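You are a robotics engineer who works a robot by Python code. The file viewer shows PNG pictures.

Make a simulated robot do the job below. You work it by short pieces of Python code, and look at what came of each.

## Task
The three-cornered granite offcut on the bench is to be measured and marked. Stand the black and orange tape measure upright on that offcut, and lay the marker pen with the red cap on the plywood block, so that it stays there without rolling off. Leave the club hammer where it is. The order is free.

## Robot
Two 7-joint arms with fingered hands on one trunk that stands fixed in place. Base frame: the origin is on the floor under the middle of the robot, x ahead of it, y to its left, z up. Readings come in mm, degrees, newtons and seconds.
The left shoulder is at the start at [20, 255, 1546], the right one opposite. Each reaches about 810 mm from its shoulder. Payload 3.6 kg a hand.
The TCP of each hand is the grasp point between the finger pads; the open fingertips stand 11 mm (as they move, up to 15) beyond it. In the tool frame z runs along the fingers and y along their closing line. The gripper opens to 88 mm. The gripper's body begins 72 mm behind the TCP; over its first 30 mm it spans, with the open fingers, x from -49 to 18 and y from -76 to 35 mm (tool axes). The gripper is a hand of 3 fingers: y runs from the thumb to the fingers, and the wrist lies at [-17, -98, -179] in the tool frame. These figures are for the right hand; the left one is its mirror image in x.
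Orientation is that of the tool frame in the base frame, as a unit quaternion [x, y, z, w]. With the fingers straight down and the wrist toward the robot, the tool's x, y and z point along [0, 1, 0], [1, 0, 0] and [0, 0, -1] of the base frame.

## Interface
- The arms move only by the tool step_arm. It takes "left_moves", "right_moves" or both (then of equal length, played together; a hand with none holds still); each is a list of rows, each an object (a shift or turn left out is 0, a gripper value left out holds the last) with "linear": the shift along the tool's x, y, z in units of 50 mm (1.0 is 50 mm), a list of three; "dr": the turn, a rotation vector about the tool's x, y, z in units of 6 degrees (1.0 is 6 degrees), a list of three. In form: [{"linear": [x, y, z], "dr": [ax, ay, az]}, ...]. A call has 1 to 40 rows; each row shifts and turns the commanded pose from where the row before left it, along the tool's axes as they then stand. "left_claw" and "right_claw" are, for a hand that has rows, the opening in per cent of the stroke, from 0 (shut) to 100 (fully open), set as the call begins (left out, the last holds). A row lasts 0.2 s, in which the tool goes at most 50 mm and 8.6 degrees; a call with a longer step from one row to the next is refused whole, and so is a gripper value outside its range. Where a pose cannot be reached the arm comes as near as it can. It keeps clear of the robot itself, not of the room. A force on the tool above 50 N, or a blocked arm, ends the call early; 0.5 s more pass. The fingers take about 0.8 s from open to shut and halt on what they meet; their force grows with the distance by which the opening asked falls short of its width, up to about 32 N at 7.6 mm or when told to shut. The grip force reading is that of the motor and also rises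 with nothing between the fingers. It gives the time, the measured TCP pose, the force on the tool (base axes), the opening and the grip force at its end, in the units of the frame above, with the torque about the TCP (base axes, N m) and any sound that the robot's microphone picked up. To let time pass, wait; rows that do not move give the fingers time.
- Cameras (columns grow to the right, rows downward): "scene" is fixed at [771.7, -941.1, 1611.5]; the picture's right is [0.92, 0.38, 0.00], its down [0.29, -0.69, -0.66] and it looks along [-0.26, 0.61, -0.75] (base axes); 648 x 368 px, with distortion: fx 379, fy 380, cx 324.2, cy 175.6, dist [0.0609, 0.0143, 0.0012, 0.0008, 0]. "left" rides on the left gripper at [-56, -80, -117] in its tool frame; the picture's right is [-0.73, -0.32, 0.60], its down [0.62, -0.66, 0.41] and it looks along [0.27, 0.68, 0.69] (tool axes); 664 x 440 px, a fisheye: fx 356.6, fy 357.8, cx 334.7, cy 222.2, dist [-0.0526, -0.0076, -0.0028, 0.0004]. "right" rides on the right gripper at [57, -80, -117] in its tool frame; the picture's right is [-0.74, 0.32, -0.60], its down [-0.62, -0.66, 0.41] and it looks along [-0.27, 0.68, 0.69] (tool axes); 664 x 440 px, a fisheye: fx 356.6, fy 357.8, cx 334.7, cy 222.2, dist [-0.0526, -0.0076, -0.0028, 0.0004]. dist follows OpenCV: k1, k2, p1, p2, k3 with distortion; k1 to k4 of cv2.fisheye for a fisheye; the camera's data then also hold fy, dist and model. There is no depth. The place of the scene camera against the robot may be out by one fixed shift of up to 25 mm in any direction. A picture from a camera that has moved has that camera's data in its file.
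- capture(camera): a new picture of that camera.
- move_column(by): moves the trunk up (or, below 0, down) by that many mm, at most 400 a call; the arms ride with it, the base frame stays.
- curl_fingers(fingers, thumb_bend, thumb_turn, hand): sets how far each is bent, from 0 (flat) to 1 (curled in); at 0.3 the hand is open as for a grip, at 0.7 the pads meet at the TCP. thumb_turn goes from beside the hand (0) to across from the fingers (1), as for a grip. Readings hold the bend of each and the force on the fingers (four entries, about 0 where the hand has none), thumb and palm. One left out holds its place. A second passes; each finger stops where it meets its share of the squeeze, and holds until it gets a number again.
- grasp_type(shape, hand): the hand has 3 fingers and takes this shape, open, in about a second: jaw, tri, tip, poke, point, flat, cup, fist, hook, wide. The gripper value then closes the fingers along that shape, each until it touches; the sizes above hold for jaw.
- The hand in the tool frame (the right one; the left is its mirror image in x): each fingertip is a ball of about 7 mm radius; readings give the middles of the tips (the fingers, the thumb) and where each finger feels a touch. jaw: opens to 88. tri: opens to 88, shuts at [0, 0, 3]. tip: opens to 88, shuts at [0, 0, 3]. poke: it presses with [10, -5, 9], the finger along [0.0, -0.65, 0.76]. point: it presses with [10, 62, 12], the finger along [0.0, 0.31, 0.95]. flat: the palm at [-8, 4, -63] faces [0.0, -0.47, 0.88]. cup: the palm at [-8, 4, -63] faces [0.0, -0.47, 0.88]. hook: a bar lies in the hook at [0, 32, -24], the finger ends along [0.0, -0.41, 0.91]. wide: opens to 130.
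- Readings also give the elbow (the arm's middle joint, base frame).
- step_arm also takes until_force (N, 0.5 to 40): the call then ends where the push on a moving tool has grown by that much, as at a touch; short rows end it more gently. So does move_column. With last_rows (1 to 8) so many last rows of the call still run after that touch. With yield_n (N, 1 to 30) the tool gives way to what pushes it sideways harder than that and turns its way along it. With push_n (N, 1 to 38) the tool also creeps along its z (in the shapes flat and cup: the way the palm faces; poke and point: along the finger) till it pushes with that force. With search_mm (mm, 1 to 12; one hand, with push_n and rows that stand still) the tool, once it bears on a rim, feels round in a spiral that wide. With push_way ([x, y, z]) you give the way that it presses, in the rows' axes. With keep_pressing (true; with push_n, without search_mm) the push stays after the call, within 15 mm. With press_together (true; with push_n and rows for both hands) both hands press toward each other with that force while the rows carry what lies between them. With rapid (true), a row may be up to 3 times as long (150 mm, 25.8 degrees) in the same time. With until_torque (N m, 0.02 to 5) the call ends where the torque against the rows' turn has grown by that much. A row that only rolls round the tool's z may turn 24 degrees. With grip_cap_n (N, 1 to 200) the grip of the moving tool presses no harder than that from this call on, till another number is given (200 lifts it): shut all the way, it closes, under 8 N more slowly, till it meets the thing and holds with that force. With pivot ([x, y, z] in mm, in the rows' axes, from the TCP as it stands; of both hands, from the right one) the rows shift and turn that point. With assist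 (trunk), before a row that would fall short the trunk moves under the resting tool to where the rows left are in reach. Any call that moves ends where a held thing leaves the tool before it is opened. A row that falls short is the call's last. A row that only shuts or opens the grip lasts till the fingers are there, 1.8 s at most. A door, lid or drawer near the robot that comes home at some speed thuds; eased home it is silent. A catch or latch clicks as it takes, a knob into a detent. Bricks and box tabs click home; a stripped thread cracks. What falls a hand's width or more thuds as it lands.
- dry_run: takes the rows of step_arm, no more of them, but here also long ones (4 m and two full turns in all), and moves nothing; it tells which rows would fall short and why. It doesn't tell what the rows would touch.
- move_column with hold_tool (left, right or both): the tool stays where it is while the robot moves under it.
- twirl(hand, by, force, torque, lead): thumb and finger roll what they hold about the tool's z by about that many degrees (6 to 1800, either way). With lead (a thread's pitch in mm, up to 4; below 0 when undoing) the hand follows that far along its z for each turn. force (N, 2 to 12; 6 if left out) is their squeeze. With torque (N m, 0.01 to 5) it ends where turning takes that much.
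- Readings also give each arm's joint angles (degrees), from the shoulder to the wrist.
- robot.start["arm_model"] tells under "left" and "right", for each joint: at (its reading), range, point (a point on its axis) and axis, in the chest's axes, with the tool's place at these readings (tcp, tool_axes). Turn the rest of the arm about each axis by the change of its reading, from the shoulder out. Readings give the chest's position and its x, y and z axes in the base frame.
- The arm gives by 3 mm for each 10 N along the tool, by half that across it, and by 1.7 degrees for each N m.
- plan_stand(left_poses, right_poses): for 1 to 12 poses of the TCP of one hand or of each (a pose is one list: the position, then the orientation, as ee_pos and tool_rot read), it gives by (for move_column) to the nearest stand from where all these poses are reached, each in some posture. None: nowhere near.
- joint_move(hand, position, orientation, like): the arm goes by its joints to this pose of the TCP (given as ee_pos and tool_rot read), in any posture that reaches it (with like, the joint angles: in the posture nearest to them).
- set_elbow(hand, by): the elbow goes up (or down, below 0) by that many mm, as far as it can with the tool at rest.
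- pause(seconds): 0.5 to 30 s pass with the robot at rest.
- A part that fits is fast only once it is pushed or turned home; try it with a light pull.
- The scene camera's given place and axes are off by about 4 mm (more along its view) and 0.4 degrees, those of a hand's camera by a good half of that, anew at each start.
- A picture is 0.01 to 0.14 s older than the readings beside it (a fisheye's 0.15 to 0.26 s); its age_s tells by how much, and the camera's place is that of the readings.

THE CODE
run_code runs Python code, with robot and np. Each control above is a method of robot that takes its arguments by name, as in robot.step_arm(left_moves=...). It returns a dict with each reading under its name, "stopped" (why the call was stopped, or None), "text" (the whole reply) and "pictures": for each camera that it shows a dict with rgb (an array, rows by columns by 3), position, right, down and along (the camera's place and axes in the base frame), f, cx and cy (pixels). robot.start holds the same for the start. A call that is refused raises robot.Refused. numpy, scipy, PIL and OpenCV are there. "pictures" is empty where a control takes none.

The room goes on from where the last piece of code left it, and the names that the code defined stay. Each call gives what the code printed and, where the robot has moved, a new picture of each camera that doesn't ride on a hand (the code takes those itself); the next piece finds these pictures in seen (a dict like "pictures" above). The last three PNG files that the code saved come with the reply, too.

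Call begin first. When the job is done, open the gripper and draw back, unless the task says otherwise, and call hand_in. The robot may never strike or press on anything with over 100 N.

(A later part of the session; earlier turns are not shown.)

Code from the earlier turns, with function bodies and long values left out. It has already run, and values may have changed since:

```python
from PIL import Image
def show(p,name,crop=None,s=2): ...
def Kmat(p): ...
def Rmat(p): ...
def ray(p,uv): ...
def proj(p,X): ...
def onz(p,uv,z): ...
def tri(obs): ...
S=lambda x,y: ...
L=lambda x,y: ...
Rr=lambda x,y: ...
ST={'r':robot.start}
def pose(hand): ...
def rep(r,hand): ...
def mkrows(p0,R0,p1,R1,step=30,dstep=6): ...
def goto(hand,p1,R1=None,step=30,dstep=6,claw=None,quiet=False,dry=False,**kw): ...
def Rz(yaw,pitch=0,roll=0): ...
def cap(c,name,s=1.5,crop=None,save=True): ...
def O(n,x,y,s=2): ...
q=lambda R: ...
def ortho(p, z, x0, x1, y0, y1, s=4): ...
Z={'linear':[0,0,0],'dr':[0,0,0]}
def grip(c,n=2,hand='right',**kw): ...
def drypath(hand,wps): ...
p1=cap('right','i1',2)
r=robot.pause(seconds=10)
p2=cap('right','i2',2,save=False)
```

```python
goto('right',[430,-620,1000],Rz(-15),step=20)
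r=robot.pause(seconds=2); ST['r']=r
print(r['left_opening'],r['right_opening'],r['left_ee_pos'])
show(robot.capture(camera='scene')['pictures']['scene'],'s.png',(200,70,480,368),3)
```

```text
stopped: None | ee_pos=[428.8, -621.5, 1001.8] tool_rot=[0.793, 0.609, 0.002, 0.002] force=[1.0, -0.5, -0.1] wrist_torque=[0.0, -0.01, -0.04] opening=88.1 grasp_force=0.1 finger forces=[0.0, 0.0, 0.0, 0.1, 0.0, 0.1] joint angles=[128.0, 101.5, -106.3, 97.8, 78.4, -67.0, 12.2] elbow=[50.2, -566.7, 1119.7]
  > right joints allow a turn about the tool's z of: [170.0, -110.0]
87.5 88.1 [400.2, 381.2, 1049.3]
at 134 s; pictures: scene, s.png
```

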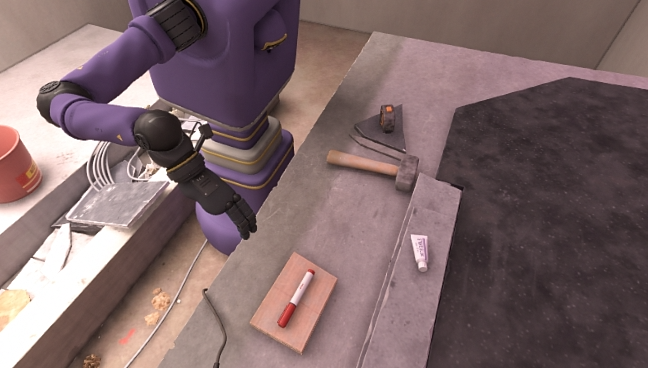

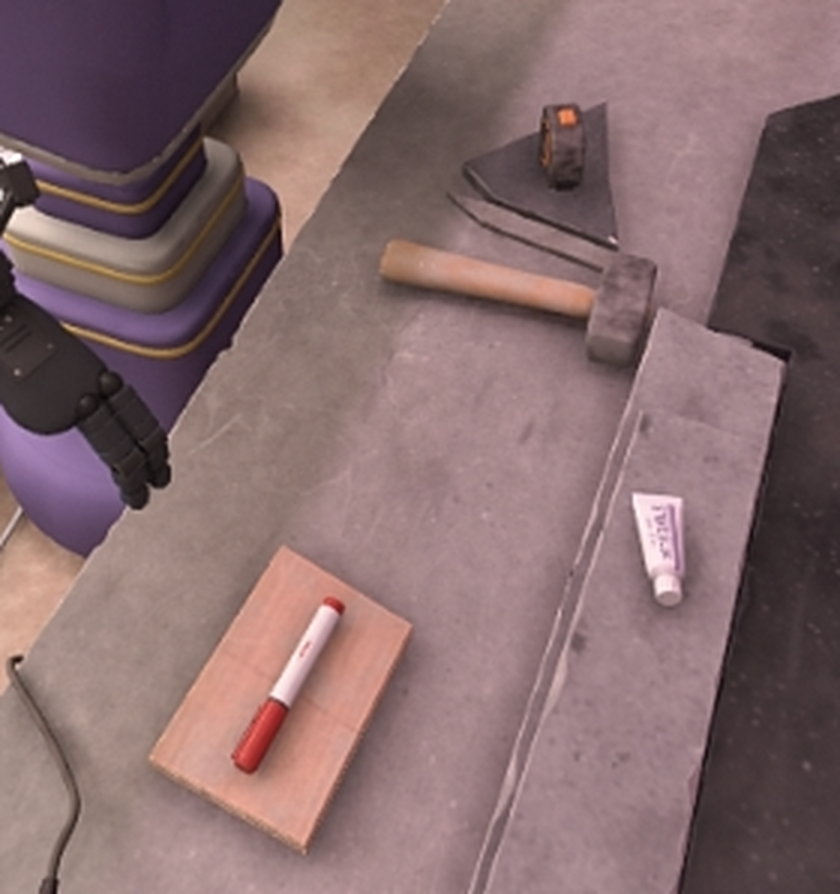

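Request:
hand_in()

```text
Handed in.
```

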